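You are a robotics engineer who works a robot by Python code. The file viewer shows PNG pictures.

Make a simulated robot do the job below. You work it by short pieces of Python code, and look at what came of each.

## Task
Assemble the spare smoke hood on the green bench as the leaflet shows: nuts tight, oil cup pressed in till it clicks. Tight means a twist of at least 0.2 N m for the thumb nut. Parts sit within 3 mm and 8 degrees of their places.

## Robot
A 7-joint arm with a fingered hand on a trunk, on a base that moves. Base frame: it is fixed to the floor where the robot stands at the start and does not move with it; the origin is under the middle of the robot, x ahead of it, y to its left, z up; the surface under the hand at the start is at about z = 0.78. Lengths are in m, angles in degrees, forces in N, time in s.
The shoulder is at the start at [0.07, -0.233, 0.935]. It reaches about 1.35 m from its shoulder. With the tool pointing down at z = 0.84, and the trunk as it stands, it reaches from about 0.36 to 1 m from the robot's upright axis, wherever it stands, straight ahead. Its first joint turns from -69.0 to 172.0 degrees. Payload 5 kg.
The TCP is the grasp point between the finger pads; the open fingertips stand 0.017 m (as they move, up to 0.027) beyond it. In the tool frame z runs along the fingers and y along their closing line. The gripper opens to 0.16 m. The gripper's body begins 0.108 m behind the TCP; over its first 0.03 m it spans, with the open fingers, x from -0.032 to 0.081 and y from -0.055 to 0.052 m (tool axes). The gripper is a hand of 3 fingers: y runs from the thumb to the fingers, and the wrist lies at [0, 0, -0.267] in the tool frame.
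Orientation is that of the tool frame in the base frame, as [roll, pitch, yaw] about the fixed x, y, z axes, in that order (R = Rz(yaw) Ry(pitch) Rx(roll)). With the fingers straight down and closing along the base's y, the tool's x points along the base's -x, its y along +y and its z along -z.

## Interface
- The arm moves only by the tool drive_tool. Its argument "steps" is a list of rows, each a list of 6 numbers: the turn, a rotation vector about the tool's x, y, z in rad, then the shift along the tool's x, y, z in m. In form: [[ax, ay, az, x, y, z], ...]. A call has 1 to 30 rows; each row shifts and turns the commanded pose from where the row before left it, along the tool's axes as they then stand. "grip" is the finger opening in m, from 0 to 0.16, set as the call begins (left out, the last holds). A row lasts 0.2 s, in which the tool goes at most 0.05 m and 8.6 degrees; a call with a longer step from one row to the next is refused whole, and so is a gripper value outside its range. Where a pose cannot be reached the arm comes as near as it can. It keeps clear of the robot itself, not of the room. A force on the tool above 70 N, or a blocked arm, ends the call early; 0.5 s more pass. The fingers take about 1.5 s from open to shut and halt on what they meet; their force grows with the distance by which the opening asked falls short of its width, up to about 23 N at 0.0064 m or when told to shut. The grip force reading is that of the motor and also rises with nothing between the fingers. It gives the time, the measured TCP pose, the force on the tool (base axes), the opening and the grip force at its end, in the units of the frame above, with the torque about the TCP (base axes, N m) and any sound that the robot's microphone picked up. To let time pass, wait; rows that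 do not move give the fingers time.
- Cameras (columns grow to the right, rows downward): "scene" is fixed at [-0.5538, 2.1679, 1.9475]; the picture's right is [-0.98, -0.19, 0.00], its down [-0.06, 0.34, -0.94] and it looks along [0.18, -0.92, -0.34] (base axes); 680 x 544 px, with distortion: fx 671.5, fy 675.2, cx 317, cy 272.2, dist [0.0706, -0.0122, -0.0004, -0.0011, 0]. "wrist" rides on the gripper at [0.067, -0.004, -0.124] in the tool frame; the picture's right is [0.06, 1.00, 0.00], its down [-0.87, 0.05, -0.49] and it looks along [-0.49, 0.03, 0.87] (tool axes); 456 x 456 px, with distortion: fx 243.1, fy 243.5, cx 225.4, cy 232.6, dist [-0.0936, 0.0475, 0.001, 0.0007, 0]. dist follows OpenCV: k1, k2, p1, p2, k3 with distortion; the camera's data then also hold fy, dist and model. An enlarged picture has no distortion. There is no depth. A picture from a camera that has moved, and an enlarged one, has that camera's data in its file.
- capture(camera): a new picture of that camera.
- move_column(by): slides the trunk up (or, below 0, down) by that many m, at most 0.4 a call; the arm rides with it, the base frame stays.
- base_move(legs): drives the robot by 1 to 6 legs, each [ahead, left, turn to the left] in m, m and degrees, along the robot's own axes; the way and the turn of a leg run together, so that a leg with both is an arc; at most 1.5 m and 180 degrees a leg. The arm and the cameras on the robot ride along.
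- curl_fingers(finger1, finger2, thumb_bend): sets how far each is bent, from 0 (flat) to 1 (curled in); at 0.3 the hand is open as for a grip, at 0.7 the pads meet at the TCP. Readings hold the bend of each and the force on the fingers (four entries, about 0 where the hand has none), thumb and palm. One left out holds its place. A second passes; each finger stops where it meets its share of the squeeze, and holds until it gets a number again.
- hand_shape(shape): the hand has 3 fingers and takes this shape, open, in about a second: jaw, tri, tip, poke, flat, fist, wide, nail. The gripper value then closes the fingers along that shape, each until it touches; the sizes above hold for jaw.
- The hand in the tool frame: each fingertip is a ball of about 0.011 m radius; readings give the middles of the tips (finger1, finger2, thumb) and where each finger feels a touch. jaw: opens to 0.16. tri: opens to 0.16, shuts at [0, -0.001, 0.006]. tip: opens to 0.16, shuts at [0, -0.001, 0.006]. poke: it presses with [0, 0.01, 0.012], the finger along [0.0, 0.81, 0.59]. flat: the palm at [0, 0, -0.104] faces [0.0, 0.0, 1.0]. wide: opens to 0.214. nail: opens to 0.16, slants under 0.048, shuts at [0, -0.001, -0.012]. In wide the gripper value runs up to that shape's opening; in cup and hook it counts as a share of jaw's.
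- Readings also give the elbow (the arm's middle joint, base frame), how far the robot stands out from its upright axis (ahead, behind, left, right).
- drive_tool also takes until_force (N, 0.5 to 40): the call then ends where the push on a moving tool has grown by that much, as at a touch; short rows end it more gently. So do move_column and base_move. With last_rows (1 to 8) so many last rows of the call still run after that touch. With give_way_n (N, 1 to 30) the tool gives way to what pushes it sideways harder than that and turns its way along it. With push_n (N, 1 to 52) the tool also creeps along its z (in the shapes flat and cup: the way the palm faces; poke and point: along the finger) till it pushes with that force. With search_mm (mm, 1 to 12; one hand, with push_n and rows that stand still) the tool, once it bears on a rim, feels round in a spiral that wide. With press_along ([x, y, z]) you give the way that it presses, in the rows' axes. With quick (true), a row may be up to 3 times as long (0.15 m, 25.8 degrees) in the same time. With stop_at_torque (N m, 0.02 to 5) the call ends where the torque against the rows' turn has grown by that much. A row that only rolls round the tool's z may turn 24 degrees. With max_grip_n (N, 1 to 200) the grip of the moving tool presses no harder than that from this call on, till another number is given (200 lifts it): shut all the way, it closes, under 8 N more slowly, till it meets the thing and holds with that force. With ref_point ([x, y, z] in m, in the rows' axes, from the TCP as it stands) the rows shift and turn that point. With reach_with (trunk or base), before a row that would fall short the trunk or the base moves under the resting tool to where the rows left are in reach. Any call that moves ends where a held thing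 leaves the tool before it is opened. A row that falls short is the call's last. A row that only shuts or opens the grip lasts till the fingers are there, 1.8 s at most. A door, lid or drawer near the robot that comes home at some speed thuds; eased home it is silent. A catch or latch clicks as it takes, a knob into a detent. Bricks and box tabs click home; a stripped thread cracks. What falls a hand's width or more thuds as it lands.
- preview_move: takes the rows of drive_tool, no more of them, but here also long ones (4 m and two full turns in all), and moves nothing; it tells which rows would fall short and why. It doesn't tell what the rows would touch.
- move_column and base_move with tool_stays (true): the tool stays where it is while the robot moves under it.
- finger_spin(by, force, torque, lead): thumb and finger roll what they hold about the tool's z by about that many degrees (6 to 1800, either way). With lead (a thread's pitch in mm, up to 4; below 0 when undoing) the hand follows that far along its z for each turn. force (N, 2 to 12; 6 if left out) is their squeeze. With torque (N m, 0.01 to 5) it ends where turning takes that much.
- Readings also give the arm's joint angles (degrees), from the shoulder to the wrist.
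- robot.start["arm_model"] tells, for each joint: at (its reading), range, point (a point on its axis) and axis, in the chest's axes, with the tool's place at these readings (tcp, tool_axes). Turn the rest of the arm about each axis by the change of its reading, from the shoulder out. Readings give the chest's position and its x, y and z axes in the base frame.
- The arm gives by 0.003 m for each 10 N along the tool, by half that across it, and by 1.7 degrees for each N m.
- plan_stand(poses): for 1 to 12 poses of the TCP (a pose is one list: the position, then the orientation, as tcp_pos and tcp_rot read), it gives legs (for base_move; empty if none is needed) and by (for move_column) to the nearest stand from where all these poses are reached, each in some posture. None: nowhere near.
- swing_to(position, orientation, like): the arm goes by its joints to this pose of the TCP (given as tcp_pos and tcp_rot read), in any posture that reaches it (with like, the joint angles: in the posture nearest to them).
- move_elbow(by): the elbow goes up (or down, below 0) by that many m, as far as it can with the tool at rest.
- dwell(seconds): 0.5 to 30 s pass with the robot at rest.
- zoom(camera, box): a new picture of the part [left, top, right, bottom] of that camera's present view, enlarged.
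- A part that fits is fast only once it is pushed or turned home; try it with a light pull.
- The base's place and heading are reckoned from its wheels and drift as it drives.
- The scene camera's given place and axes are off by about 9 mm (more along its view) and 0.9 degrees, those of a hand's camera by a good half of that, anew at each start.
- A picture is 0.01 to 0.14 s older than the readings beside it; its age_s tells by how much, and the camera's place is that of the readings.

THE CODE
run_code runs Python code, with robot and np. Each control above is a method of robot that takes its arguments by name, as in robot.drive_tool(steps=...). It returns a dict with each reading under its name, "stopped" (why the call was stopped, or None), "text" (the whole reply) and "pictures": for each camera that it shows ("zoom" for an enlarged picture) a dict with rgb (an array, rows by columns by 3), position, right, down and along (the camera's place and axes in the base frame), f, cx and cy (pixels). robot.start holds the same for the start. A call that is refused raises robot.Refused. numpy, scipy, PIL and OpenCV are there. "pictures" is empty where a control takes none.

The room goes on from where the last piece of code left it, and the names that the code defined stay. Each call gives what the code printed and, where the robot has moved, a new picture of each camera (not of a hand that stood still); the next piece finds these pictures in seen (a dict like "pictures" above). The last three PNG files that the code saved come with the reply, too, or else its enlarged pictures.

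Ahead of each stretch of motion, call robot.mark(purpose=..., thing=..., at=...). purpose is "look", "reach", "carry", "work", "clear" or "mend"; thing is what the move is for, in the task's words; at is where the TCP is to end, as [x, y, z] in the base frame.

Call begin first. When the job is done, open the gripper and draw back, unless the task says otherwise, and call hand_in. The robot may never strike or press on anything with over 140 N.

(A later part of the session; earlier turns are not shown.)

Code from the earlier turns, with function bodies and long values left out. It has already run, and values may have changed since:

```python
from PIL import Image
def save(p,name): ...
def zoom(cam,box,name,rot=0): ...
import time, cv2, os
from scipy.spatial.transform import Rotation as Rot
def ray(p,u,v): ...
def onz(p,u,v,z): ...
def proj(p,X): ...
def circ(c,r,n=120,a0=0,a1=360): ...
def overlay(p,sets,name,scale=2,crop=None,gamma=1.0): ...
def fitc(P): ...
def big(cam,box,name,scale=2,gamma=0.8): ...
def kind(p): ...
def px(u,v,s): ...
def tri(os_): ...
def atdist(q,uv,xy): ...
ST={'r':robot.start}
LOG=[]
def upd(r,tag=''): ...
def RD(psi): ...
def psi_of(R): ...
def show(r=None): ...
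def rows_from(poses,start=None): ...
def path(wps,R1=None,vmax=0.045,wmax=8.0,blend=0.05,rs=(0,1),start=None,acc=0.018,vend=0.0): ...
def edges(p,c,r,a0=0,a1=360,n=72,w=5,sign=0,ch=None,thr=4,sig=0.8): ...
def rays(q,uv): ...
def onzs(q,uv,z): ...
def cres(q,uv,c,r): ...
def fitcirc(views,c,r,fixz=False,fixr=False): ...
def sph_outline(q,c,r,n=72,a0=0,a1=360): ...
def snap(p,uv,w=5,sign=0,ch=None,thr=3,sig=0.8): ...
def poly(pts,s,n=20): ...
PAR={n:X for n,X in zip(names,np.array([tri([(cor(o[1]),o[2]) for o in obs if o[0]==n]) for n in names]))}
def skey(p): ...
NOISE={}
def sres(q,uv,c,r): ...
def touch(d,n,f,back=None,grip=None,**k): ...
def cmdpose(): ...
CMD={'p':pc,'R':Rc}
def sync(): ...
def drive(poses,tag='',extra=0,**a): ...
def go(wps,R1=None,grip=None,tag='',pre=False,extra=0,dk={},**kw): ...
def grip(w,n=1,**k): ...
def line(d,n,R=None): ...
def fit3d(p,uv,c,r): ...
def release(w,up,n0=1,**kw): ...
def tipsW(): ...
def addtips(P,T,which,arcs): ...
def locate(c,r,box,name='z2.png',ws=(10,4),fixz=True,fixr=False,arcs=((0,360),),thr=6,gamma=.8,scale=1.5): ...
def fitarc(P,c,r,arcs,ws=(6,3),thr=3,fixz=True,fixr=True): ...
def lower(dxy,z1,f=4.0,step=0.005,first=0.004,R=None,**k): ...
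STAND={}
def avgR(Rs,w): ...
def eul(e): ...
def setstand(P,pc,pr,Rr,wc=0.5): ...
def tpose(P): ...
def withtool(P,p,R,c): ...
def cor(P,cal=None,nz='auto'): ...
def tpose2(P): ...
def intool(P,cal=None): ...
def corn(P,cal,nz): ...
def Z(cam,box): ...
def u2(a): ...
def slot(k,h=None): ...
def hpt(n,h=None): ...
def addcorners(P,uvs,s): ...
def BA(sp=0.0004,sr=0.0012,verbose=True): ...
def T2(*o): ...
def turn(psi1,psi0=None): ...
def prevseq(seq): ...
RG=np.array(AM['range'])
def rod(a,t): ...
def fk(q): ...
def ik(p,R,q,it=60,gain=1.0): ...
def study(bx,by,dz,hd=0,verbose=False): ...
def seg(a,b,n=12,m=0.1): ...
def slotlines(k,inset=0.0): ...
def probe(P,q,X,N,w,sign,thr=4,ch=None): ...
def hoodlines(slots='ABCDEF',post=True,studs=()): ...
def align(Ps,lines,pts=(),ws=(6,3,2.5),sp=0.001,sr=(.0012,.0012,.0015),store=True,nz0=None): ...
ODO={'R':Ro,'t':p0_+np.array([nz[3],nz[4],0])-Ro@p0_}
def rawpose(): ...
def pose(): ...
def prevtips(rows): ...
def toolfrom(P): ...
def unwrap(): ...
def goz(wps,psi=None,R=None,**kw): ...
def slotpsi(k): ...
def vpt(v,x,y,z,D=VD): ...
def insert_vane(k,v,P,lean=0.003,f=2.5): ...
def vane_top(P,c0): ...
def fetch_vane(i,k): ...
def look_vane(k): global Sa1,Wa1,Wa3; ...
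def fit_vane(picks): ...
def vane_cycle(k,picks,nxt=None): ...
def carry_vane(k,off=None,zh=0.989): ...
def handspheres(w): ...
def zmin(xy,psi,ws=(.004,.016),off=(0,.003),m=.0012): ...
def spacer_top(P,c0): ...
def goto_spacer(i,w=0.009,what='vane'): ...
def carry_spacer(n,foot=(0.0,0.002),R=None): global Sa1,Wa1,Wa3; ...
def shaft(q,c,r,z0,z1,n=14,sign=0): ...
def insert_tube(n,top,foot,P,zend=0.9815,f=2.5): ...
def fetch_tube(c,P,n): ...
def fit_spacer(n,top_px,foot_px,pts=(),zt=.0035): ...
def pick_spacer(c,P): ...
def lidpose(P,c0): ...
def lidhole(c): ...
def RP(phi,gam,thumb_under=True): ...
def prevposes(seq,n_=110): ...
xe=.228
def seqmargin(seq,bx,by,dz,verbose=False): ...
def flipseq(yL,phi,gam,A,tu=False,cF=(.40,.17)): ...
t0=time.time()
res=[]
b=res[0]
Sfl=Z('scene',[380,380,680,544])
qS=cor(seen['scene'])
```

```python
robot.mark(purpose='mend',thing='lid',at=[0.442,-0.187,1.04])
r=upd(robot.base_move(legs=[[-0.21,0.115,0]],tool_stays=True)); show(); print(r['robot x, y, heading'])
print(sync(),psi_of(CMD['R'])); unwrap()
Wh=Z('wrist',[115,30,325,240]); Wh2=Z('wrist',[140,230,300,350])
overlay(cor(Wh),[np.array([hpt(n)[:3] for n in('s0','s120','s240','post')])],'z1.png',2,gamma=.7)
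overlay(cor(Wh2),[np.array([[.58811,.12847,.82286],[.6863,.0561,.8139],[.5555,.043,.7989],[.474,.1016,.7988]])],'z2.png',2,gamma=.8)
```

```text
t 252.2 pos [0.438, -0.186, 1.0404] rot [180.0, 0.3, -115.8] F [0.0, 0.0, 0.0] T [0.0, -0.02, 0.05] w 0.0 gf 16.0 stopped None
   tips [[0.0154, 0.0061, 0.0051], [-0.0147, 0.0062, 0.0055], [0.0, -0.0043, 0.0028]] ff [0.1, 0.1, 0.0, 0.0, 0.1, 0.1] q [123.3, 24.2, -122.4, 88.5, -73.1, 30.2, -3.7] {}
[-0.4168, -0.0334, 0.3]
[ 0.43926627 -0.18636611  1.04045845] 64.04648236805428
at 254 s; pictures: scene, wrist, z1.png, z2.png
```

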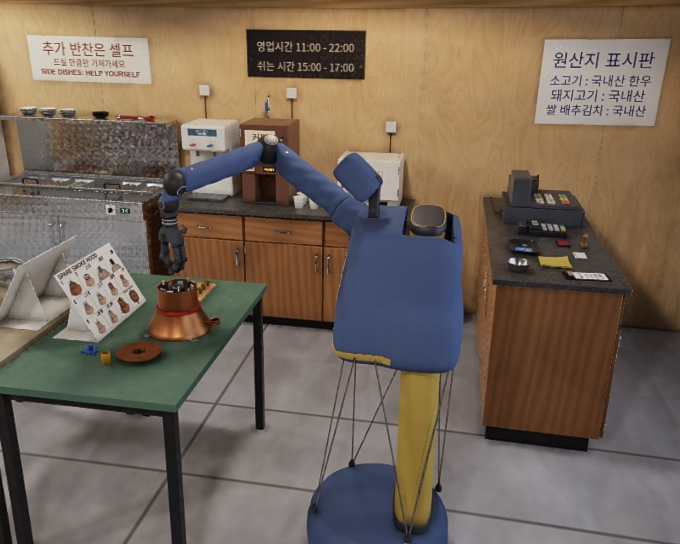

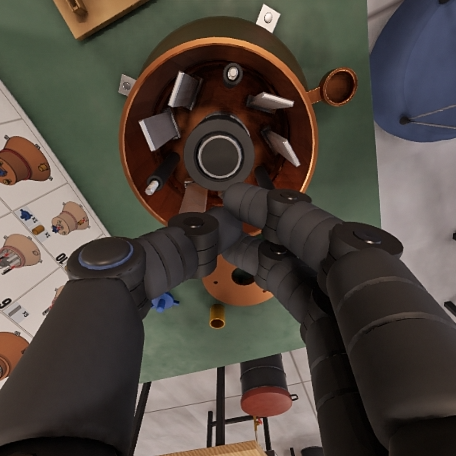

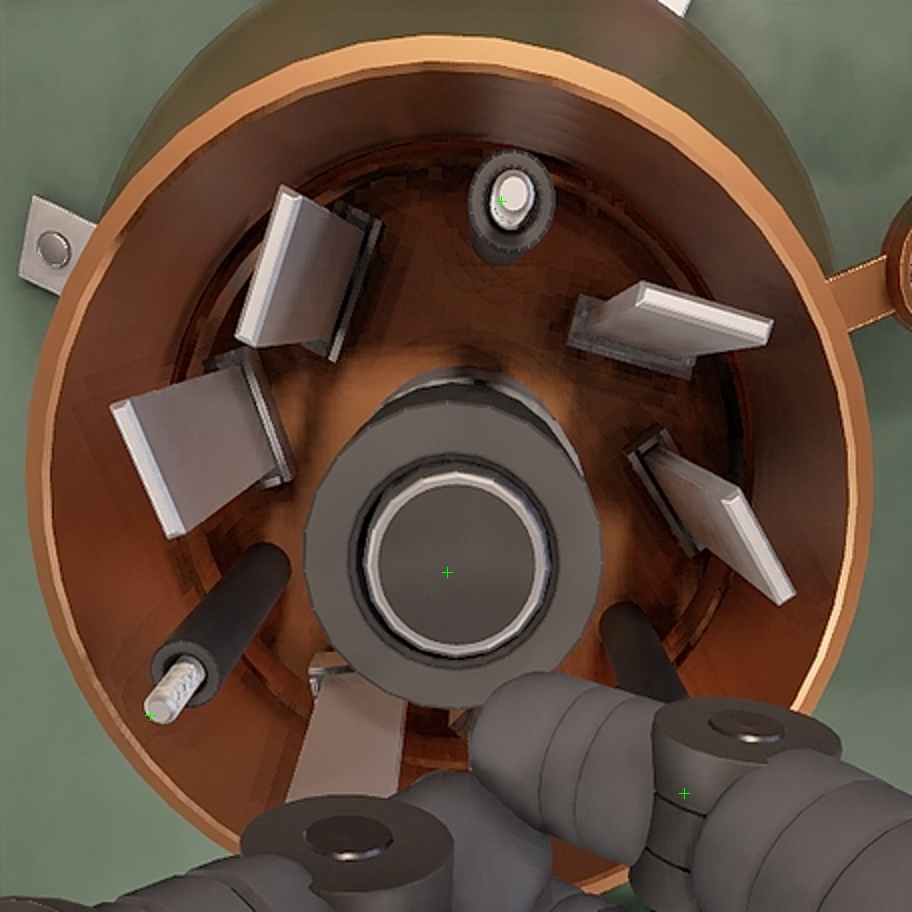

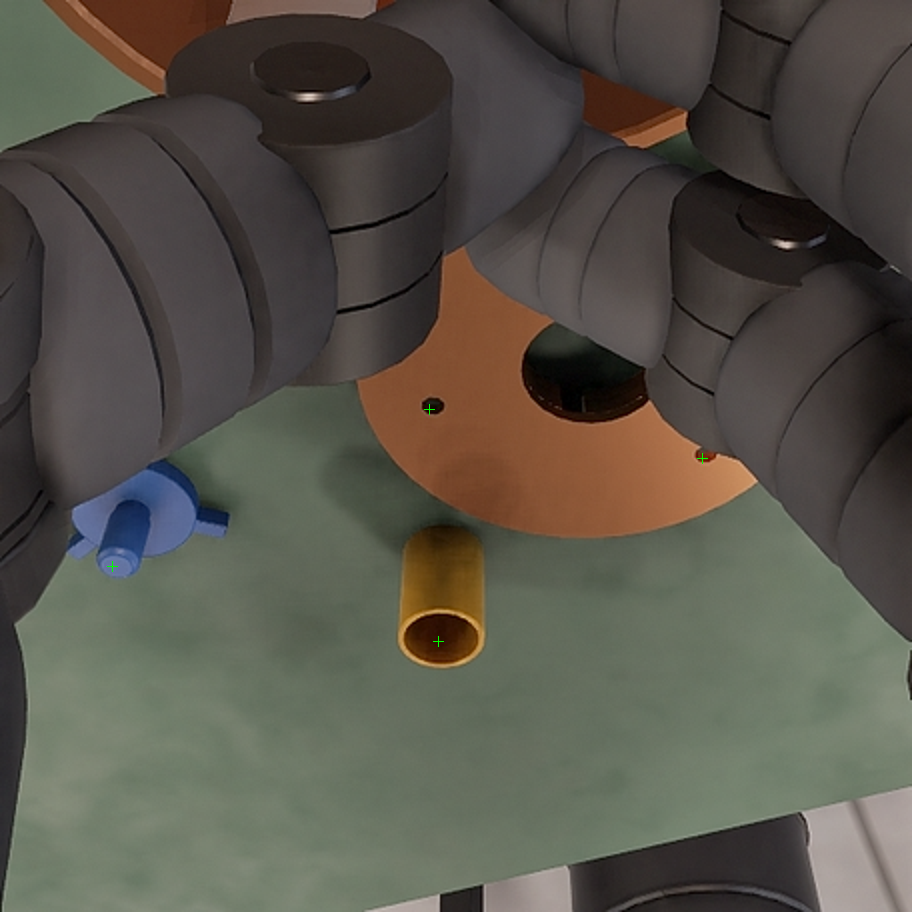

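```python
def relocalize(P,nz):
    p0_,R0_=tpose(P); Ro=Rot.from_rotvec([0,0,nz[2]]).as_matrix(); t=p0_+np.array([nz[3],nz[4],0])-Ro@p0_
    ODO['R'],ODO['t']=Ro@ODO['R'],Ro@ODO['t']+t
    STAND[skey(P)]=(Ro@p0_+t,Ro@R0_); NOISE[skey(P)]=nz*[1,1,0,0,0,1]; CMD['p']=Ro@CMD['p']+t; CMD['R']=Ro@CMD['R']
pts=[(Wh,hpt('s240'),px(513,191,2)),(Wh,hpt('s0'),px(158,711,2)),(Wh,PAR['foot0'],px(51,249,2)),(Wh2,np.array([.58811,.12847,.82286]),px(442,638,2)),(Wh2,PAR['cap'],px(118,563,2))]
nz,_=align([],[],pts,ws=(1,),sp=.01,sr=(.0012,.0012,.01),store=False)
nz,O=align([Wh],hoodlines(''),pts,ws=(3,2.5),sp=.01,sr=(.0012,.0012,.01),store=False,nz0=nz); relocalize(Wh,nz)
xe=.229; PHI=25; s=flipseq(.16,PHI,38,-120,cF=(.35,.15))
seq=[([.498,.047,.95],RD(90))]+[(P,R) for n,P,R in s[:6]]+[(s[6][1],RD(40))]+[(P,R) for n,P,R in s[6:9]]
print(prevposes(seq))
LC=np.array([.4982,.0478])
robot.mark(purpose='mend',thing='lid',at=[.4992,.0478,0.80])
goz([[.46,-.09,1.04],[LC[0]+.001,LC[1],.97],[LC[0]+.001,LC[1],.835]],90,blend=[.07,.07],grip=0.19)
Wl=Z('wrist',[90,30,370,310]); pt,Rt=tpose2(Wl)
c,tl,e=lidpose(Wl,[*LC,.798]); overlay(cor(Wl),[e,circ(c,.082)],'z1.png',1.5,gamma=.8)
```

```text
align mrad,mm [ 2.41  0.21 -1.25  2.04  0.33 -0.43] n 16 med 0.2
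   align mrad,mm [ 1.61  0.06 -0.79  1.94  0.25 -0.1 ] n 56 med 0.14
14 every row is in reach
t 258.3 pos [0.493, 0.0502, 0.8333] rot [179.8, -0.1, -90.0] F [-1.1, -0.8, 0.4] T [0.02, 0.0, -0.02] w 0.188 gf 0.2 stopped None
   tips [[0.0148, 0.1049, -0.0037], [-0.0141, 0.1048, -0.0031], [0.0001, -0.107, -0.0058]] ff [0.1, 0.1, 0.1, 0.0, 0.0, 0.0] q [106.5, 0.7, -125.7, 68.7, -62.1, 27.7, -20.2] {"joints allow a turn about the tool's z of": [200.0, -160.0]}
   cmd [0.4992 0.0478 0.835 ] psi 90.0
   lid [0.4981 0.0486 0.7994] tilt [-0.04 -0.05] res 0.04 in tool [-0.0001  0.0003  0.0349]
at 258 s; pictures: scene, wrist, z1.png
```

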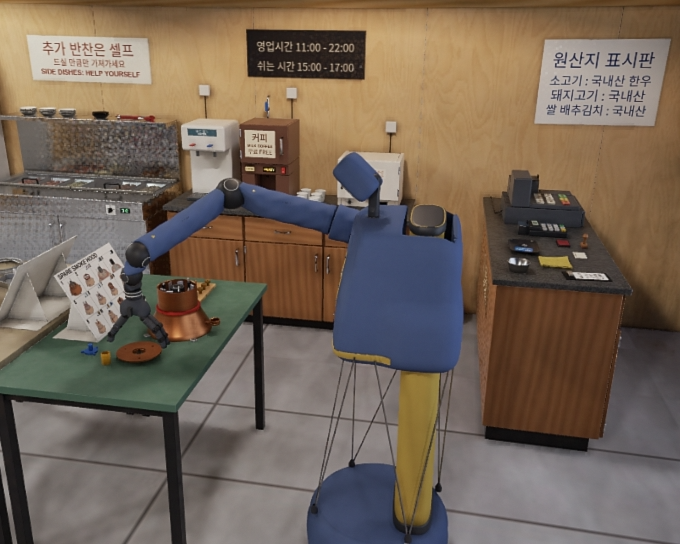

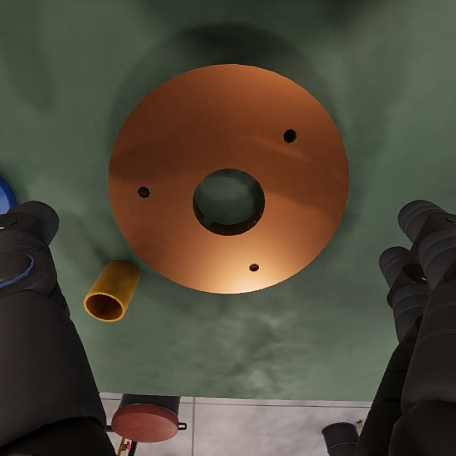

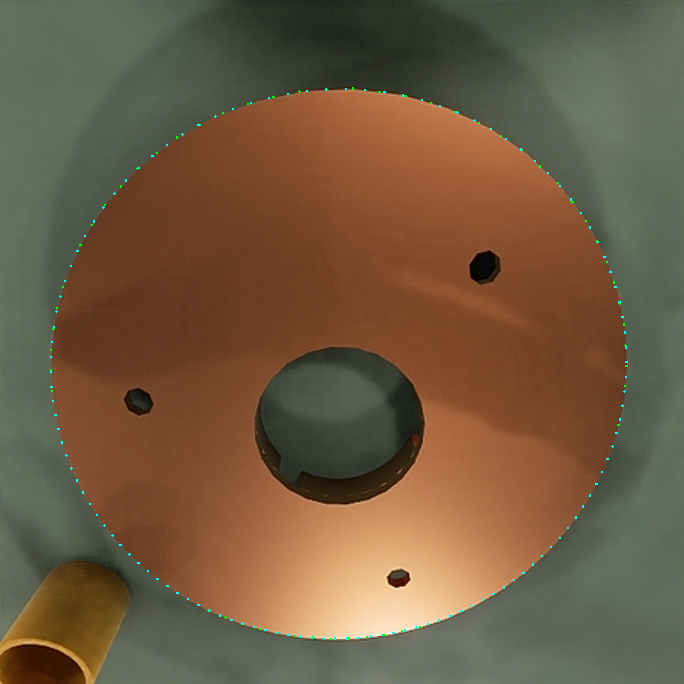

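```python
show()
```

```text
t 258.3 pos [0.493, 0.0502, 0.8333] rot [179.8, -0.1, -90.0] F [-1.1, -0.8, 0.4] T [0.02, 0.0, -0.02] w 0.188 gf 0.2 stopped None
   tips [[0.0148, 0.1049, -0.0037], [-0.0141, 0.1048, -0.0031], [0.0001, -0.107, -0.0058]] ff [0.1, 0.1, 0.1, 0.0, 0.0, 0.0] q [106.5, 0.7, -125.7, 68.7, -62.1, 27.7, -20.2] {"joints allow a turn about the tool's z of": [200.0, -160.0]}
at 258 s; pictures: none, as the robot has not moved
```

```python
Ps=robot.capture(camera='scene')['pictures']['scene']
Pw=robot.capture(camera='wrist')['pictures']['wrist']
Image.fromarray(Ps['rgb']).resize((1360,1088),Image.BICUBIC).save('s.png')
Image.fromarray(Pw['rgb']).resize((912,912),Image.BICUBIC).save('w.png')
print(xe,ODO)
```

```text
0.229 {'R': array([[ 0.99999585,  0.00288262,  0.        ],
       [-0.00288262,  0.99999585,  0.        ],
       [ 0.        ,  0.        ,  1.        ]]), 't': array([ 4.57874804e-03,  6.67578570e-04, -2.22044605e-16])}
at 258 s; pictures: s.png, w.png
```

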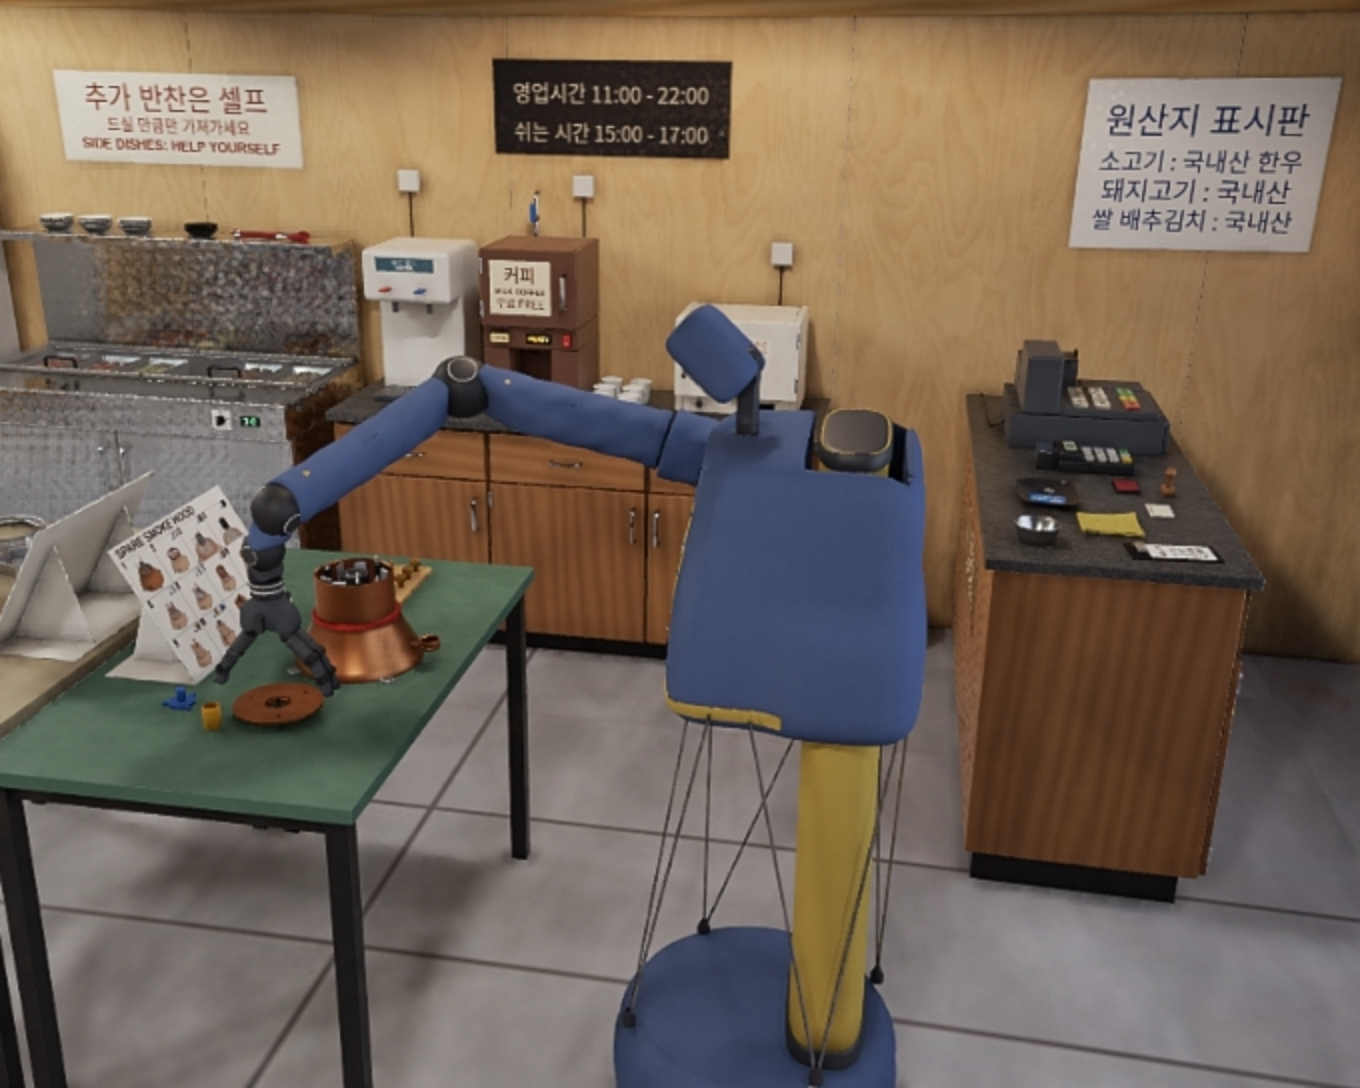

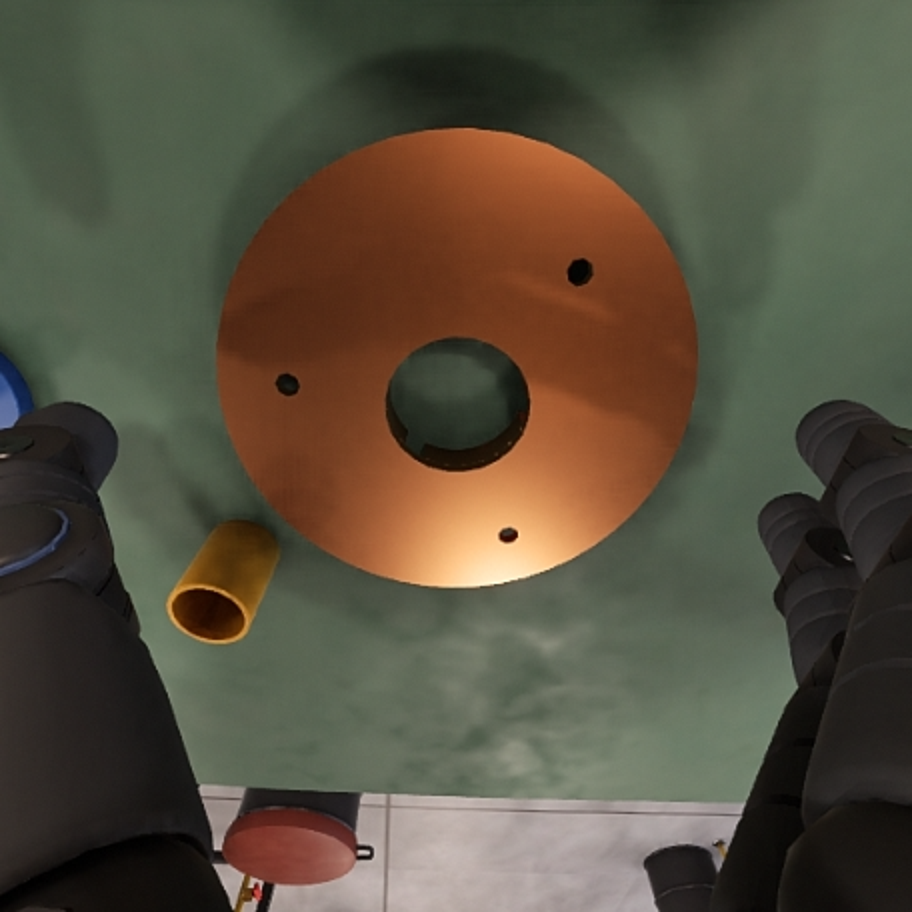

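```python
print(RG)
Pc=Z('scene',[150,375,210,435]); Image.fromarray(Pc['rgb']).save('c.png'); print(Pc['rgb'].shape)
q=cor(Ps)
for u,v in [(352,806),(533,568),(2,772),(440,690)]:
    print((u,v),onz(q,*px(u,v,2),0.781).round(3))
qw=cor(Pw)
for u,v in [(200,784),(740,803)]:
    print((u,v),onz(qw,*px(u,v,2),0.781).round(3))
for t,r in LOG[-22:]:
    print(t,r['time_s'],r['tcp_pos'],r['wrist_force'],r['grip_width'],r['finger_force'],r['fingertips'],r['finger forces'])
```

```text
[[ -66.  170.]
 [ -23.  147.]
 [-147.  147.]
 [   2.  144.]
 [ -84.   84.]
 [-115.  115.]
 [-172.  172.]]
(545, 680, 3)
(352, 806) [0.239 0.343 0.781]
(533, 568) [ 0.217 -0.762  0.781]
(2, 772) [0.861 0.342 0.781]
(440, 690) [ 0.231 -0.091  0.781]
(200, 784) [0.656 0.345 0.781]
(740, 803) [0.268 0.354 0.781]
tube 197.4 [0.5014, -0.2081, 0.9819] [0.8, -0.5, 0.1] 0.0 6.1 [[0.0153, 0.0048, 0.0046], [-0.0147, 0.0062, 0.0061], [-0.0001, -0.0096, 0.0038]] [2.8, 2.2, 0.1, 0.0, 2.8, 0.0]
release 199.1 [0.5012, -0.2084, 1.0113] [0.7, -0.4, -0.6] 0.0205 0.1 [[0.0153, 0.0212, 0.0061], [-0.0152, 0.0198, 0.0054], [0.0006, -0.0219, 0.0047]] [0.1, 0.1, 0.0, 0.1, 0.1, 0.0]
 201.7 [0.4757, -0.5044, 0.9082] [-0.5, 0.1, -1.0] 0.0261 0.0 [[0.0147, 0.0236, 0.0068], [-0.0155, 0.0224, 0.006], [0.0005, -0.025, 0.0054]] [0.0, 0.0, 0.0, 0.0, 0.0, 0.0]
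lower 203.4 [0.4783, -0.5047, 0.8785] [0.6, 0.5, -0.2] 0.0261 0.1 [[0.0147, 0.0236, 0.0068], [-0.0155, 0.0224, 0.006], [0.0005, -0.025, 0.0054]] [0.1, 0.0, 0.1, 0.0, 0.0, 0.0]
grip 204.9 [0.4782, -0.5046, 0.8786] [-0.1, -0.1, -0.1] 0.0003 5.3 [[0.0149, 0.01, 0.0061], [-0.0153, 0.0103, 0.0057], [-0.0003, -0.0111, 0.0045]] [1.7, 1.6, 0.0, 0.1, 3.3, 0.0]
 208.1 [0.413, -0.2589, 1.0809] [-0.3, 0.3, 0.7] 0.0 5.1 [[0.0149, 0.01, 0.0061], [-0.0153, 0.0103, 0.0057], [-0.0003, -0.0111, 0.0045]] [2.1, 2.2, 0.1, 0.1, 3.7, 0.0]
tube 213.1 [0.4136, -0.2563, 0.9809] [-0.1, 0.7, -0.6] 0.0 4.3 [[0.0149, 0.01, 0.0061], [-0.0153, 0.0103, 0.0057], [-0.0002, -0.0092, 0.004]] [2.9, 2.4, 0.0, 0.1, 3.6, 0.0]
release 214.9 [0.4145, -0.2568, 1.0147] [0.5, 0.7, -0.2] 0.0204 0.1 [[0.0145, 0.0213, 0.0065], [-0.0155, 0.021, 0.006], [0.0005, -0.0221, 0.0049]] [0.0, 0.0, 0.1, 0.1, 0.0, 0.0]
 215.8 [0.4141, -0.2567, 1.0145] [0.0, 0.6, 0.5] 0.1758 0.0 [[0.0155, 0.1149, -0.0091], [-0.0149, 0.1119, -0.0065], [0.0002, -0.1145, -0.0102]] [0.1, 0.0, 0.0, 0.1, 0.1, 0.0]
 218.4 [0.3228, -0.4963, 0.8923] [0.3, -0.1, 0.0] 0.1855 0.1 [[0.0141, 0.1036, -0.001], [-0.0146, 0.1044, -0.0024], [0.0008, -0.1051, -0.0028]] [0.1, 0.0, 0.0, 0.0, 0.0, 0.0]
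 220.3 [0.325, -0.5004, 0.8556] [-0.1, -0.8, 0.3] 0.1706 0.1 [[0.0146, 0.0968, 0.0026], [-0.0153, 0.0965, 0.0026], [0.0006, -0.0978, 0.0009]] [0.0, 0.0, 0.1, 0.0, 0.0, 0.0]
grip 221.8 [0.3251, -0.5005, 0.8558] [-0.7, -0.1, 1.6] 0.1552 17.9 [[0.0151, 0.0855, 0.0068], [-0.0154, 0.0872, 0.0071], [0.0001, -0.0875, 0.0065]] [8.2, 9.0, 0.0, 0.0, 15.8, 0.0]
 225.6 [0.4379, -0.2075, 1.067] [0.5, -0.9, -4.0] 0.1553 17.5 [[0.0151, 0.0855, 0.0068], [-0.0147, 0.0852, 0.007], [0.0001, -0.0875, 0.0065]] [8.0, 8.7, 0.0, 0.1, 16.2, 0.0]
lower 230.9 [0.4382, -0.2117, 0.9618] [0.7, 0.2, -2.5] 0.1553 17.7 [[0.0151, 0.0855, 0.0068], [-0.0147, 0.0852, 0.007], [0.0001, -0.0875, 0.0065]] [8.3, 8.5, 0.0, 0.0, 16.1, 0.0]
release 233.4 [0.4359, -0.2117, 1.015] [-0.1, -0.3, 0.5] 0.1692 0.1 [[0.0147, 0.0974, 0.0035], [-0.0145, 0.0963, 0.0029], [0.0, -0.0987, 0.0019]] [0.1, 0.0, 0.0, 0.0, 0.0, 0.0]
 236.4 [0.4282, 0.1076, 0.8284] [-0.3, 0.2, -0.6] 0.0712 0.0 [[0.0156, 0.0456, 0.0058], [-0.0154, 0.0458, 0.0055], [0.0001, -0.0477, 0.0049]] [0.0, 0.0, 0.0, 0.0, 0.0, 0.1]
 239.9 [0.4272, 0.1077, 0.8042] [0.6, -0.6, -0.4] 0.0662 0.2 [[0.016, 0.0438, 0.0065], [-0.0152, 0.0445, 0.0063], [-0.0001, -0.0448, 0.0053]] [0.1, 0.0, 0.0, 0.0, 0.0, 0.0]
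 241.3 [0.4273, 0.1078, 0.8039] [0.5, 0.2, 0.5] 0.0504 16.0 [[0.0149, 0.0358, 0.0055], [-0.0147, 0.037, 0.0051], [-0.0006, -0.0352, 0.0034]] [6.6, 7.1, 0.0, 0.0, 13.8, 0.0]
 242.4 [0.427, 0.1055, 0.8249] [-0.1, -0.2, -2.7] 0.0501 15.6 [[0.0149, 0.0358, 0.0055], [-0.0147, 0.037, 0.0051], [-0.0001, -0.0357, 0.0035]] [6.6, 6.8, 0.1, 0.0, 13.2, 0.0]
 245.8 [0.4406, -0.1843, 1.0408] [0.5, -0.6, 0.0] 0.0191 0.0 [[0.0144, 0.0216, 0.0063], [-0.0145, 0.0212, 0.0059], [-0.0008, -0.0208, 0.0051]] [0.0, 0.0, 0.0, 0.1, 0.1, 0.0]
 252.2 [0.438, -0.186, 1.0404] [0.0, 0.0, 0.0] 0.0 16.0 [[0.0154, 0.0061, 0.0051], [-0.0147, 0.0062, 0.0055], [0.0, -0.0043, 0.0028]] [0.1, 0.1, 0.0, 0.0, 0.1, 0.1]
 258.3 [0.493, 0.0502, 0.8333] [-1.1, -0.8, 0.4] 0.188 0.2 [[0.0148, 0.1049, -0.0037], [-0.0141, 0.1048, -0.0031], [0.0001, -0.107, -0.0058]] [0.1, 0.1, 0.1, 0.0, 0.0, 0.0]
at 258 s; pictures: c.png
```

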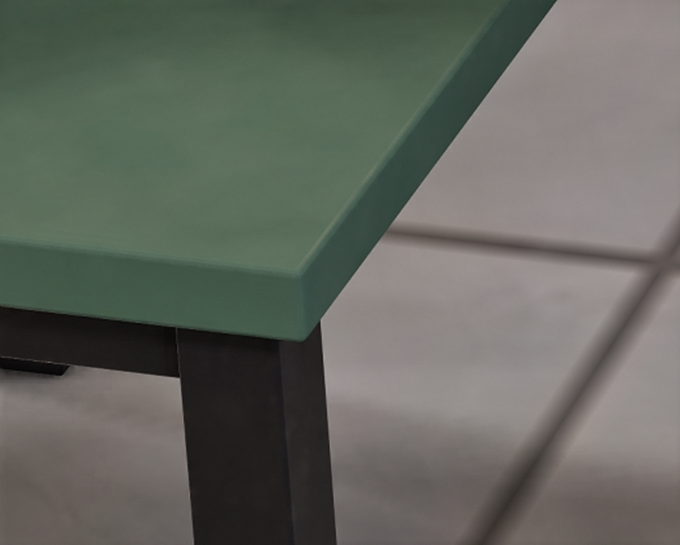

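```python
def chain(seq,bx=-0.417,by=-0.033,dz=0,verbose=False,n=3,q0=None):
    q=np.array(ST['r']['joint angles'] if q0 is None else q0,float); worst=(99,''); p,R=seq[0][1],seq[0][2]
    for nme,P,R2 in seq:
        rv=Rot.from_matrix(R2@R.T).as_rotvec()
        for i in range(n):
            t=(i+1)/n; q,e=ik(np.array(p)+(np.array(P)-p)*t-[bx+.006,by,1.204+dz],Rot.from_rotvec(rv*t).as_matrix()@R,q,it=14)
            m=np.minimum(q-RG[:,0],RG[:,1]-q)
            if e>2e-3: m[0]=-50
            if m.min()<worst[0]: worst=(round(float(m.min())),nme,int(m.argmin())+1)
        if verbose: print('  ',nme,q.round(0),round(e,4),'elbow',(fk(q)[3][3]+[bx,by,1.204+dz]).round(2))
        p,R=np.array(P,float),R2
    return worst
def seqC(yL,phi,gam,tu,A,gam2,ps2,cF=(.278,.31),psr=-45):
    L=np.array([xe+.04,yL,.795]); f=u2(np.radians(phi)); R=RP(phi,gam,tu); M=L-f*.063; g=u2(np.radians(A)); cF=np.r_[cF,.784]; ps=phi-90 if tu else phi+90
    pe=(A-90 if tu else A+90); pe=pe+360*round((ps+ps2*180-pe)/360)
    return [('pick',np.array([.5,.045,.8]),RD(90)),('edge',L,RD(ps/2+45)),('mid',M+[0,0,.08],RP(phi,65,tu)),('scoop',M,R),('mid2',M+f*.03+[0,0,.09],RP(phi,65,tu)),('vert',L+f*.08+[0,0,.15],RD(ps)),
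      ('vert1',(L+f*.08+cF-g*.08)/2+[0,0,.16],RD((ps+pe)/2)),('vert2',cF-g*.08+[0,0,.16],RD(pe)),
      ('lay1',cF+g*.03+[0,0,.10],RP(A+180,55,not tu)),('lay2',cF+g*.063,RP(A+180,gam2,not tu)),('out',cF+g*.11,RP(A+180,gam2,not tu)),('regrip',cF+[0,0,.04],RD(psr)),('hood',np.array([.44,-.21,1.04]),RD(psr))]
for s in (1,-1):
    print(chain(seqC(.16,25,38,False,200,32,s),verbose=True))
```

```text
pick [ 103.    1. -125.   66.  -62.   26.  -23.] 0.0 elbow [ 0.2  -0.24  1.31]
   edge [ 106.   -1. -117.   95.  -61.   14.   -7.] 0.0 elbow [ 0.19 -0.22  1.34]
   mid [ 115.    5. -116.  122.  -57.  -15.   -1.] 0.0 elbow [ 0.17 -0.28  1.43]
   scoop [ 103.   -2. -126.  127.  -63.  -61.   13.] 0.0 elbow [ 0.2  -0.22  1.31]
   mid2 [ 113.    6. -113.  118.  -59.  -14.   -5.] 0.0 elbow [ 0.17 -0.29  1.41]
   vert [ 116.   -5. -117.   83.  -64.   29.  -26.] 0.0 elbow [ 0.16 -0.18  1.44]
   vert1 [ 122.  -15. -127.   76.  -51.   40. -107.] 0.0 elbow [ 0.11 -0.09  1.47]
   vert2 [ 122.  -24. -132.   67.  -44.   47. -190.] 0.0 elbow [ 0.09 -0.01  1.45]
   lay1 [ 119.  -14. -118.  107.  -55.  -17. -170.] 0.0 elbow [ 0.13 -0.09  1.45]
   lay2 [ 100.  -21. -124.  110.  -78.  -57. -148.] 0.0 elbow [ 0.16 -0.03  1.27]
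   out [ 103.  -27. -127.  114.  -84.  -54. -133.] 0.0 elbow [0.13 0.02 1.3 ]
   regrip [ 105.  -15. -114.   77.  -66.   20. -221.] 0.0 elbow [ 0.17 -0.08  1.33]
   hood [ 126.   24. -129.   88.  -68.   34. -255.] 0.0 elbow [ 0.09 -0.46  1.5 ]
(-83, 'hood', 7)
   pick [ 103.    1. -125.   66.  -62.   26.  -23.] 0.0 elbow [ 0.2  -0.24  1.31]
   edge [ 106.   -1. -117.   95.  -61.   14.   -7.] 0.0 elbow [ 0.19 -0.22  1.34]
   mid [ 115.    5. -116.  122.  -57.  -15.   -1.] 0.0 elbow [ 0.17 -0.28  1.43]
   scoop [ 103.   -2. -126.  127.  -63.  -61.   13.] 0.0 elbow [ 0.2  -0.22  1.31]
   mid2 [ 113.    6. -113.  118.  -59.  -14.   -5.] 0.0 elbow [ 0.17 -0.29  1.41]
   vert [ 116.   -5. -117.   83.  -64.   29.  -26.] 0.0 elbow [ 0.16 -0.18  1.44]
   vert1 [ 113.  -11. -112.   72.  -71.   29.   62.] 0.0 elbow [ 0.16 -0.12  1.4 ]
   vert2 [ 111.  -20. -113.   60.  -73.   32.  151.] 0.0 elbow [ 0.14 -0.04  1.37]
   lay1 [ 113.  -11. -113.  106.  -62.  -20.  187.] 0.0 elbow [ 0.16 -0.12  1.4 ]
   lay2 [ 100.  -21. -123.  110.  -79.  -57.  212.] 0.0 elbow [ 0.16 -0.03  1.27]
   out [ 103.  -27. -127.  114.  -84.  -54.  227.] 0.0 elbow [0.13 0.02 1.3 ]
   regrip [ 105.  -15. -114.   77.  -66.   20.  139.] 0.0 elbow [ 0.17 -0.08  1.33]
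   hood [ 126.   24. -129.   88.  -68.   34.  105.] 0.0 elbow [ 0.09 -0.46  1.5 ]
(-55, 'out', 7)
at 258 s; pictures: none, as the robot has not moved
```

```python
def single(P,R,bx=-0.417,by=-0.033,dz=0,q0=(103,-10,-124,110,-70,-50,-140)):
    q,e=ik(np.array(P)-[bx+.006,by,1.204+dz],R,np.array(q0,float),it=50); m=np.minimum(q-RG[:,0],RG[:,1]-q)
    return (round(float(m.min())) if e<2e-3 else -50,int(m.argmin())+1)
cF=np.array([.278,.31,.784])
for dz in (0,-.1,-.2,.08):
  for gam2 in (30,40):
    print('dz',dz,'gam',gam2)
    for A in (170,185,200,215,230):
        g=u2(np.radians(A))
        print('   A',A,[single(cF+g*d+[0,0,h],RP(A+180,gm,True),dz=dz) for d,h,gm in((-.08,.15,90),(.03,.1,55),(.063,0,gam2),(.105,0,gam2))])
```

```text
dz 0 gam 30
   A 170 [(-2, 7), (-1, 2), (-17, 2), (-20, 2)]
   A 185 [(-18, 7), (5, 2), (-11, 2), (-14, 2)]
   A 200 [(-33, 7), (-1, 7), (1, 2), (-6, 2)]
   A 215 [(-47, 7), (-22, 7), (-39, 7), (-31, 7)]
   A 230 [(-61, 7), (-43, 7), (-82, 7), (-87, 7)]
dz 0 gam 40
   A 170 [(-2, 7), (-1, 2), (-11, 2), (-14, 2)]
   A 185 [(-18, 7), (5, 2), (-4, 2), (-8, 2)]
   A 200 [(-33, 7), (-1, 7), (7, 2), (3, 2)]
   A 215 [(-47, 7), (-22, 7), (-28, 7), (-21, 7)]
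   A 230 [(-61, 7), (-43, 7), (-61, 7), (-62, 7)]
dz -0.1 gam 30
   A 170 [(-3, 7), (0, 2), (-16, 2), (-18, 2)]
   A 185 [(-18, 7), (6, 2), (-9, 2), (-13, 2)]
   A 200 [(-33, 7), (0, 7), (1, 2), (-4, 2)]
   A 215 [(-47, 7), (-20, 7), (-19, 7), (-7, 7)]
   A 230 [(-61, 7), (-39, 7), (-64, 7), (-66, 7)]
dz -0.1 gam 40
   A 170 [(-3, 7), (0, 2), (-10, 2), (-13, 2)]
   A 185 [(-18, 7), (6, 2), (-3, 2), (-6, 2)]
   A 200 [(-33, 7), (0, 7), (7, 2), (4, 2)]
   A 215 [(-47, 7), (-20, 7), (-17, 7), (-9, 7)]
   A 230 [(-61, 7), (-39, 7), (-49, 7), (-48, 7)]
dz -0.2 gam 30
   A 170 [(-5, 7), (2, 2), (-13, 2), (-16, 2)]
   A 185 [(-20, 7), (9, 2), (-6, 2), (-9, 2)]
   A 200 [(-34, 7), (-2, 7), (4, 2), (1, 2)]
   A 215 [(-48, 7), (-19, 7), (-9, 7), (1, 7)]
   A 230 [(-61, 7), (-38, 7), (-50, 7), (-50, 7)]
dz -0.2 gam 40
   A 170 [(-5, 7), (2, 2), (-8, 2), (-10, 2)]
   A 185 [(-20, 7), (9, 2), (-1, 2), (-3, 2)]
   A 200 [(-34, 7), (-2, 7), (9, 2), (7, 2)]
   A 215 [(-48, 7), (-19, 7), (-12, 7), (-6, 7)]
   A 230 [(-61, 7), (-38, 7), (-41, 7), (-40, 7)]
dz 0.08 gam 30
   A 170 [(-3, 7), (-2, 2), (-17, 2), (-20, 2)]
   A 185 [(-19, 7), (4, 2), (-10, 2), (-15, 2)]
   A 200 [(-34, 7), (-4, 7), (2, 5), (-4, 2)]
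   A 215 [(-48, 7), (-26, 7), (-54, 7), (-45, 7)]
   A 230 [(-62, 7), (-47, 7), (-93, 7), (-98, 7)]
dz 0.08 gam 40
   A 170 [(-3, 7), (-2, 2), (-11, 2), (-14, 2)]
   A 185 [(-19, 7), (4, 2), (-4, 2), (-7, 2)]
   A 200 [(-34, 7), (-4, 7), (2, 7), (5, 2)]
   A 215 [(-48, 7), (-26, 7), (-42, 7), (-37, 7)]
   A 230 [(-62, 7), (-47, 7), (-72, 7), (-75, 7)]
at 258 s; pictures: none, as the robot has not moved
```

```python
def rollz(R,a): return R@Rot.from_euler('z',a,degrees=True).as_matrix()
def seqE(yL,phi,gam,phi2,gam2,tu=False,gt=65,sg=-1):
    L=np.array([xe+.036,yL,.795]); f=u2(np.radians(phi)); f2=u2(np.radians(phi2)); M=L-f*.06; L2=L-[0,0,.011]; M2=L2-f2*.06
    S=[('pick',np.array([.5,.048,.8]),RD(90)),('edge',L,RD(90+phi*.5)),('mid',M-f*.05+[0,0,.05],RP(phi,60,tu)),('pre',M-f*.04,RP(phi,gam,tu)),('scoop',M,RP(phi,gam,tu)),('up',M+f*.07+[0,0,.17],RP(phi,gt,tu))]
    for k in (1,2,3): S.append(('roll%d'%k,(M+M2)/2+f*.07+[0,0,.18],rollz(RP(phi+(phi2-phi)*k/3,gt,tu),sg*60*k)))
    S+=[('lay',M2,RP(phi2,gam2,not tu)),('out',M2-f2*.045,RP(phi2,gam2,not tu)),('back',M2-f2*.04+[0,0,.06],rollz(RP(phi2,60,not tu),-sg*70)),('regrip',L2+[-.05,0,.03],RD(90)),('hood',np.array([.40,-.21,1.04]),RD(90))]
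    return S
print(chain(seqE(.12,20,30,5,28),verbose=True))
for yL in (.06,.12,.18):
  for gam in (22,30):
    print(yL,gam,[(phi,phi2,chain(seqE(yL,phi,gam,phi2,gam),n=2)) for phi,phi2 in((0,0),(10,0),(15,10),(20,-8))])
```

```text
pick [ 103.    0. -125.   66.  -63.   26.  -23.] 0.0 elbow [ 0.2  -0.24  1.31]
   edge [ 106.    3. -118.   99.  -61.   12.   -5.] 0.0 elbow [ 0.19 -0.26  1.35]
   mid [ 114.    3. -120.  132.  -61.  -28.   14.] 0.0 elbow [ 0.17 -0.27  1.42]
   pre [ 110.  -33. -146.  133.  -92.  -62.   83.] 0.0 elbow [0.09 0.06 1.33]
   scoop [ 108.  -22. -141.  129.  -84.  -65.   62.] 0.0 elbow [ 0.14 -0.03  1.34]
   up [ 123.    7. -115.  116.  -56.   -4.   -2.] 0.0 elbow [ 0.13 -0.3   1.5 ]
   roll1 [ 127.    4. -119.  116.  -54.   -2.  -55.] 0.0 elbow [ 0.11 -0.27  1.53]
   roll2 [ 129.    1. -121.  115.  -53.   -1. -108.] 0.0 elbow [ 0.1  -0.24  1.54]
   roll3 [ 130.   -1. -122.  115.  -53.    1. -163.] 0.0 elbow [ 0.09 -0.22  1.55]
   lay [ 109.  -34. -141.  122.  -91.  -46. -100.] 0.0 elbow [0.09 0.07 1.32]
   out [ 108.  -39. -141.  126.  -96.  -42.  -91.] 0.0 elbow [0.06 0.11 1.31]
   back [ 116.   -6. -119.  127.  -66.  -21.  -75.] 0.0 elbow [ 0.15 -0.17  1.44]
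   regrip [ 107.    4. -114.  106.  -63.   10.   11.] 0.0 elbow [ 0.19 -0.27  1.35]
   hood [ 128.   27. -128.   95.  -68.   31.  -27.] 0.0 elbow [ 0.07 -0.49  1.5 ]
(-16, 'out', 2)
0.06 22 [(0, 0, (-21, 'out', 2)), (10, 0, (-24, 'pre', 2)), (15, 10, (-26, 'pre', 2)), (20, -8, (-32, 'pre', 5))]
0.06 30 [(0, 0, (-14, 'out', 2)), (10, 0, (-14, 'out', 2)), (15, 10, (-15, 'out', 2)), (20, -8, (-16, 'pre', 5))]
0.12 22 [(0, 0, (-21, 'out', 2)), (10, 0, (-22, 'pre', 2)), (15, 10, (-23, 'pre', 2)), (20, -8, (-25, 'pre', 2))]
0.12 30 [(0, 0, (-14, 'out', 2)), (10, 0, (-14, 'out', 2)), (15, 10, (-13, 'out', 2)), (20, -8, (-15, 'out', 2))]
0.18 22 [(0, 0, (-21, 'out', 2)), (10, 0, (-21, 'out', 2)), (15, 10, (-21, 'out', 2)), (20, -8, (-22, 'out', 2))]
0.18 30 [(0, 0, (-15, 'out', 2)), (10, 0, (-15, 'out', 2)), (15, 10, (-13, 'out', 2)), (20, -8, (-16, 'out', 2))]
at 258 s; pictures: none, as the robot has not moved
```

```python
for dz in (0,-.2):
  for gam in (30,36,42):
    for yL in (.1,.18):
      L=np.array([xe+.036,yL,.785]); o=[]
      for phi in (-10,0,10,20,30,40):
        f=u2(np.radians(phi)); o.append((phi,single(L-f*.1,RP(phi,gam,False),dz=dz,q0=(103,-2,-126,127,-63,-61,13))))
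      print(dz,gam,yL,o)
```

```text
0 30 0.1 [(-10, (-14, 2)), (0, (-13, 2)), (10, (-13, 2)), (20, (-12, 2)), (30, (-1, 3)), (40, (9, 4))]
0 30 0.18 [(-10, (-16, 2)), (0, (-14, 2)), (10, (-12, 2)), (20, (-8, 2)), (30, (13, 4)), (40, (12, 4))]
0 36 0.1 [(-10, (-9, 2)), (0, (-7, 2)), (10, (-4, 2)), (20, (3, 5)), (30, (8, 4)), (40, (8, 4))]
0 36 0.18 [(-10, (-12, 2)), (0, (-9, 2)), (10, (-5, 2)), (20, (2, 2)), (30, (14, 4)), (40, (12, 4))]
0 42 0.1 [(-10, (-4, 2)), (0, (-1, 2)), (10, (4, 2)), (20, (10, 4)), (30, (9, 4)), (40, (9, 4))]
0 42 0.18 [(-10, (-8, 2)), (0, (-4, 2)), (10, (1, 2)), (20, (10, 2)), (30, (14, 4)), (40, (13, 4))]
-0.2 30 0.1 [(-10, (-6, 2)), (0, (-4, 2)), (10, (0, 2)), (20, (-1, 4)), (30, (-2, 4)), (40, (-1, 4))]
-0.2 30 0.18 [(-10, (-10, 2)), (0, (-6, 2)), (10, (-2, 2)), (20, (5, 2)), (30, (3, 4)), (40, (3, 4))]
-0.2 36 0.1 [(-10, (-1, 2)), (0, (2, 2)), (10, (3, 4)), (20, (0, 4)), (30, (-1, 4)), (40, (0, 4))]
-0.2 36 0.18 [(-10, (-5, 2)), (0, (-1, 2)), (10, (4, 2)), (20, (7, 4)), (30, (5, 4)), (40, (4, 4))]
-0.2 42 0.1 [(-10, (3, 2)), (0, (8, 2)), (10, (5, 4)), (20, (2, 4)), (30, (1, 4)), (40, (2, 4))]
-0.2 42 0.18 [(-10, (-1, 2)), (0, (3, 2)), (10, (9, 2)), (20, (9, 4)), (30, (7, 4)), (40, (6, 4))]
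at 258 s; pictures: none, as the robot has not moved
```

```python
for yL in (.14,.19):
  L=np.array([xe+.036,yL,.785])
  for phi in (20,24,28,32):
    f=u2(np.radians(phi)); o=[]
    for gam,d,h in((32,.1,0),(32,.06,0),(37,.1,0),(37,.06,0),(42,.03,.08),(50,.0,.13),(60,0,.16)):
        q,e=ik(L-f*d+[0,0,h]-[-.411,-.033,1.204],RP(phi,gam,False),np.array((103,-2,-126,127,-63,-61,13.)),it=50); m=np.minimum(q-RG[:,0],RG[:,1]-q)[:6]
        o.append((gam,round(q[6]-180),round(m.min())))
    print(yL,phi,o)
```

```text
0.14 20 [(32, -109, -5), (32, -129, 4), (37, -129, 5), (37, -147, 11), (42, -162, 17), (50, -174, 21), (60, -179, 25)]
0.14 24 [(32, -116, -1), (32, -149, 9), (37, -143, 9), (37, -165, 16), (42, -173, 16), (50, -180, 21), (60, -184, 25)]
0.14 28 [(32, -143, 5), (32, -198, 15), (37, -171, 11), (37, -191, 15), (42, -184, 15), (50, -187, 20), (60, -189, 25)]
0.14 32 [(32, -226, 3), (32, -236, 14), (37, -211, 10), (37, -215, 14), (42, -196, 15), (50, -194, 20), (60, -195, 25)]
0.19 20 [(32, -117, -4), (32, -134, 4), (37, -132, 3), (37, -147, 10), (42, -161, 17), (50, -172, 22), (60, -177, 24)]
0.19 24 [(32, -125, 0), (32, -148, 8), (37, -143, 9), (37, -161, 14), (42, -170, 20), (50, -179, 24), (60, -182, 25)]
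0.19 28 [(32, -143, 6), (32, -184, 19), (37, -163, 15), (37, -182, 19), (42, -180, 19), (50, -185, 24), (60, -188, 27)]
0.19 32 [(32, -199, 13), (32, -213, 17), (37, -193, 14), (37, -203, 18), (42, -191, 19), (50, -192, 24), (60, -193, 28)]
at 258 s; pictures: none, as the robot has not moved
```

```python
def seqE(yL,phi,gam,phi2,gam2,gt=55,sg=1,a=.028):
    L=np.array([xe+a,yL,.795]); f=u2(np.radians(phi)); f2=u2(np.radians(phi2)); M=L-f*.06; L2=L-[0,0,.011]; M2=L2-f2*.06
    S=[('pick',np.array([.5,.048,.8]),RD(90)),('edge',L,RD(90+phi)),('mid',M-f*.05+[0,0,.05],RP(phi,60,False)),('pre',M-f*.04,RP(phi,gam,False)),('scoop',M,RP(phi,gam,False)),('up',M+f*.05+[0,0,.15],RP(phi,gt,False))]
    for k in (1,2,3): S.append(('roll%d'%k,(M+M2)/2+f*.05+[0,0,.16],rollz(RP(phi+(phi2-phi)*k/3,gt,False),sg*60*k)))
    S+=[('lay',M2,RP(phi2,gam2,True)),('out',M2-f2*.04,RP(phi2,gam2,True)),('back',M2-f2*.04+[0,0,.06],rollz(RP(phi2,60,True),-sg*80)),('regrip',L2+[-.05,0,.03],RD(90)),('hood',np.array([.40,-.21,1.04]),RD(90))]
    return S
S=seqE(.19,33,32,38,30)
print(chain(S,verbose=True))
print(prevposes([(p,R) for n,p,R in S[:11]],300))
```

```text
pick [ 103.    0. -125.   66.  -63.   26.  -23.] 0.0 elbow [ 0.2  -0.24  1.31]
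   edge [ 107.   -4. -118.   94.  -59.   15.  -25.] 0.0 elbow [ 0.19 -0.19  1.35]
   mid [ 111.    5. -117.  129.  -55.  -28.   -4.] 0.0 elbow [ 0.18 -0.28  1.4 ]
   pre [  99.    4. -129.  132.  -42.  -74.  -13.] 0.0 elbow [ 0.21 -0.27  1.28]
   scoop [  98.    7. -128.  128.  -31.  -70.  -27.] 0.0 elbow [ 0.21 -0.3   1.27]
   up [ 110.    9. -105.  120.  -63.  -23.  -13.] 0.0 elbow [ 0.18 -0.31  1.39]
   roll1 [ 110.   10. -104.  120.  -62.  -22.   44.] 0.0 elbow [ 0.18 -0.32  1.39]
   roll2 [ 109.   11. -104.  120.  -61.  -22.  102.] 0.0 elbow [ 0.18 -0.33  1.38]
   roll3 [ 108.   12. -103.  120.  -61.  -22.  159.] 0.0 elbow [ 0.18 -0.34  1.37]
   lay [  91.   16. -131.  128.   10.  -67.  104.] 0.0 elbow [ 0.2  -0.39  1.19]
   out [  84.   21. -130.  132.   27.  -69.   82.] 0.0 elbow [ 0.18 -0.44  1.13]
   back [ 110.    9. -117.  128.  -52.  -27.   85.] 0.0 elbow [ 0.18 -0.32  1.38]
   regrip [ 112.   -5. -119.  101.  -55.   16.   16.] 0.0 elbow [ 0.17 -0.18  1.39]
   hood [ 129.   25. -131.   96.  -65.   33.  -25.] 0.0 elbow [ 0.07 -0.48  1.52]
(12, 'back', 4)
14 every row is in reach
at 258 s; pictures: scene, wrist
```

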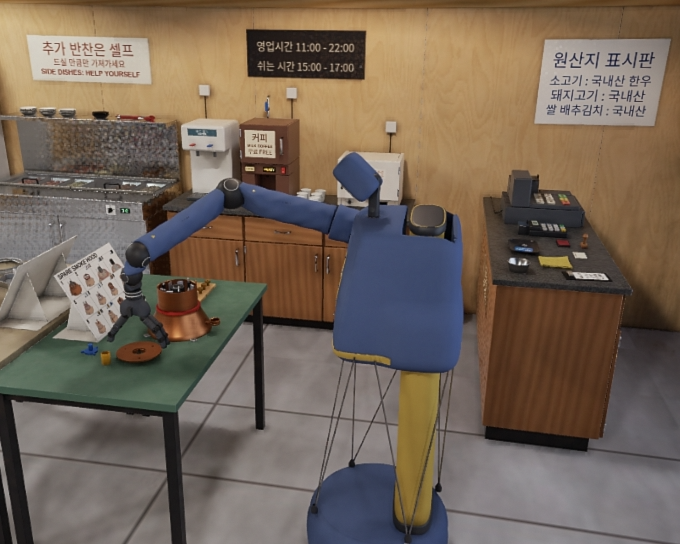

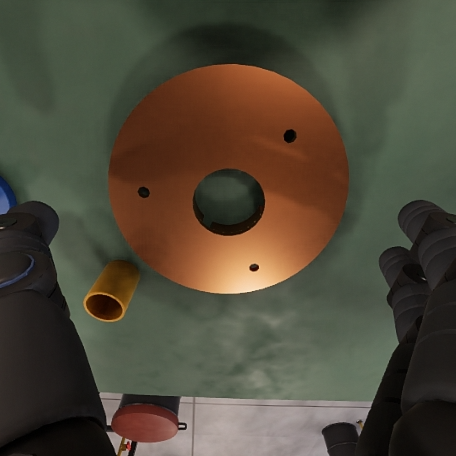

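```python
robot.mark(purpose='mend',thing='lid',at=[0.494,0.05,0.80])
p0=CMD['p'].copy(); R=CMD['R']
zs=[.829,.820,.811,.805,.8015,.7998]
r=drive([(np.array([p0[0],p0[1],z]),R) for z in zs],'down',grip=0.18)
if not r['stopped']:
    P=Z('wrist',[0,0,456,456]); c,tl,e=lidpose(P,np.array([.4981,.0486,.7987]))
    overlay(cor(P),[e],'z2.png',1.3)
```

```text
t 259.7 pos [0.4951, 0.0491, 0.7999] rot [179.9, -0.1, -90.0] F [-1.1, -0.1, -0.2] T [0.04, 0.0, 0.0] w 0.1805 gf 0.0 stopped None
   tips [[0.015, 0.1, 0.0011], [-0.0149, 0.0997, 0.0004], [-0.0002, -0.1013, -0.0005]] ff [0.0, 0.0, 0.0, 0.0, 0.0, 0.1] q [105.0, 0.3, -127.3, 68.2, -60.0, 26.9, -19.5] {"joints allow a turn about the tool's z of": [200.0, -160.0]}
   cmd [0.4992 0.0478 0.7998] psi 90.0
   lid [0.4978 0.0489 0.7987] tilt [-0.07 -0.05] res 0.06 in tool [-0.001   0.0011  0.0012]
at 260 s; pictures: scene, wrist, z2.png
```

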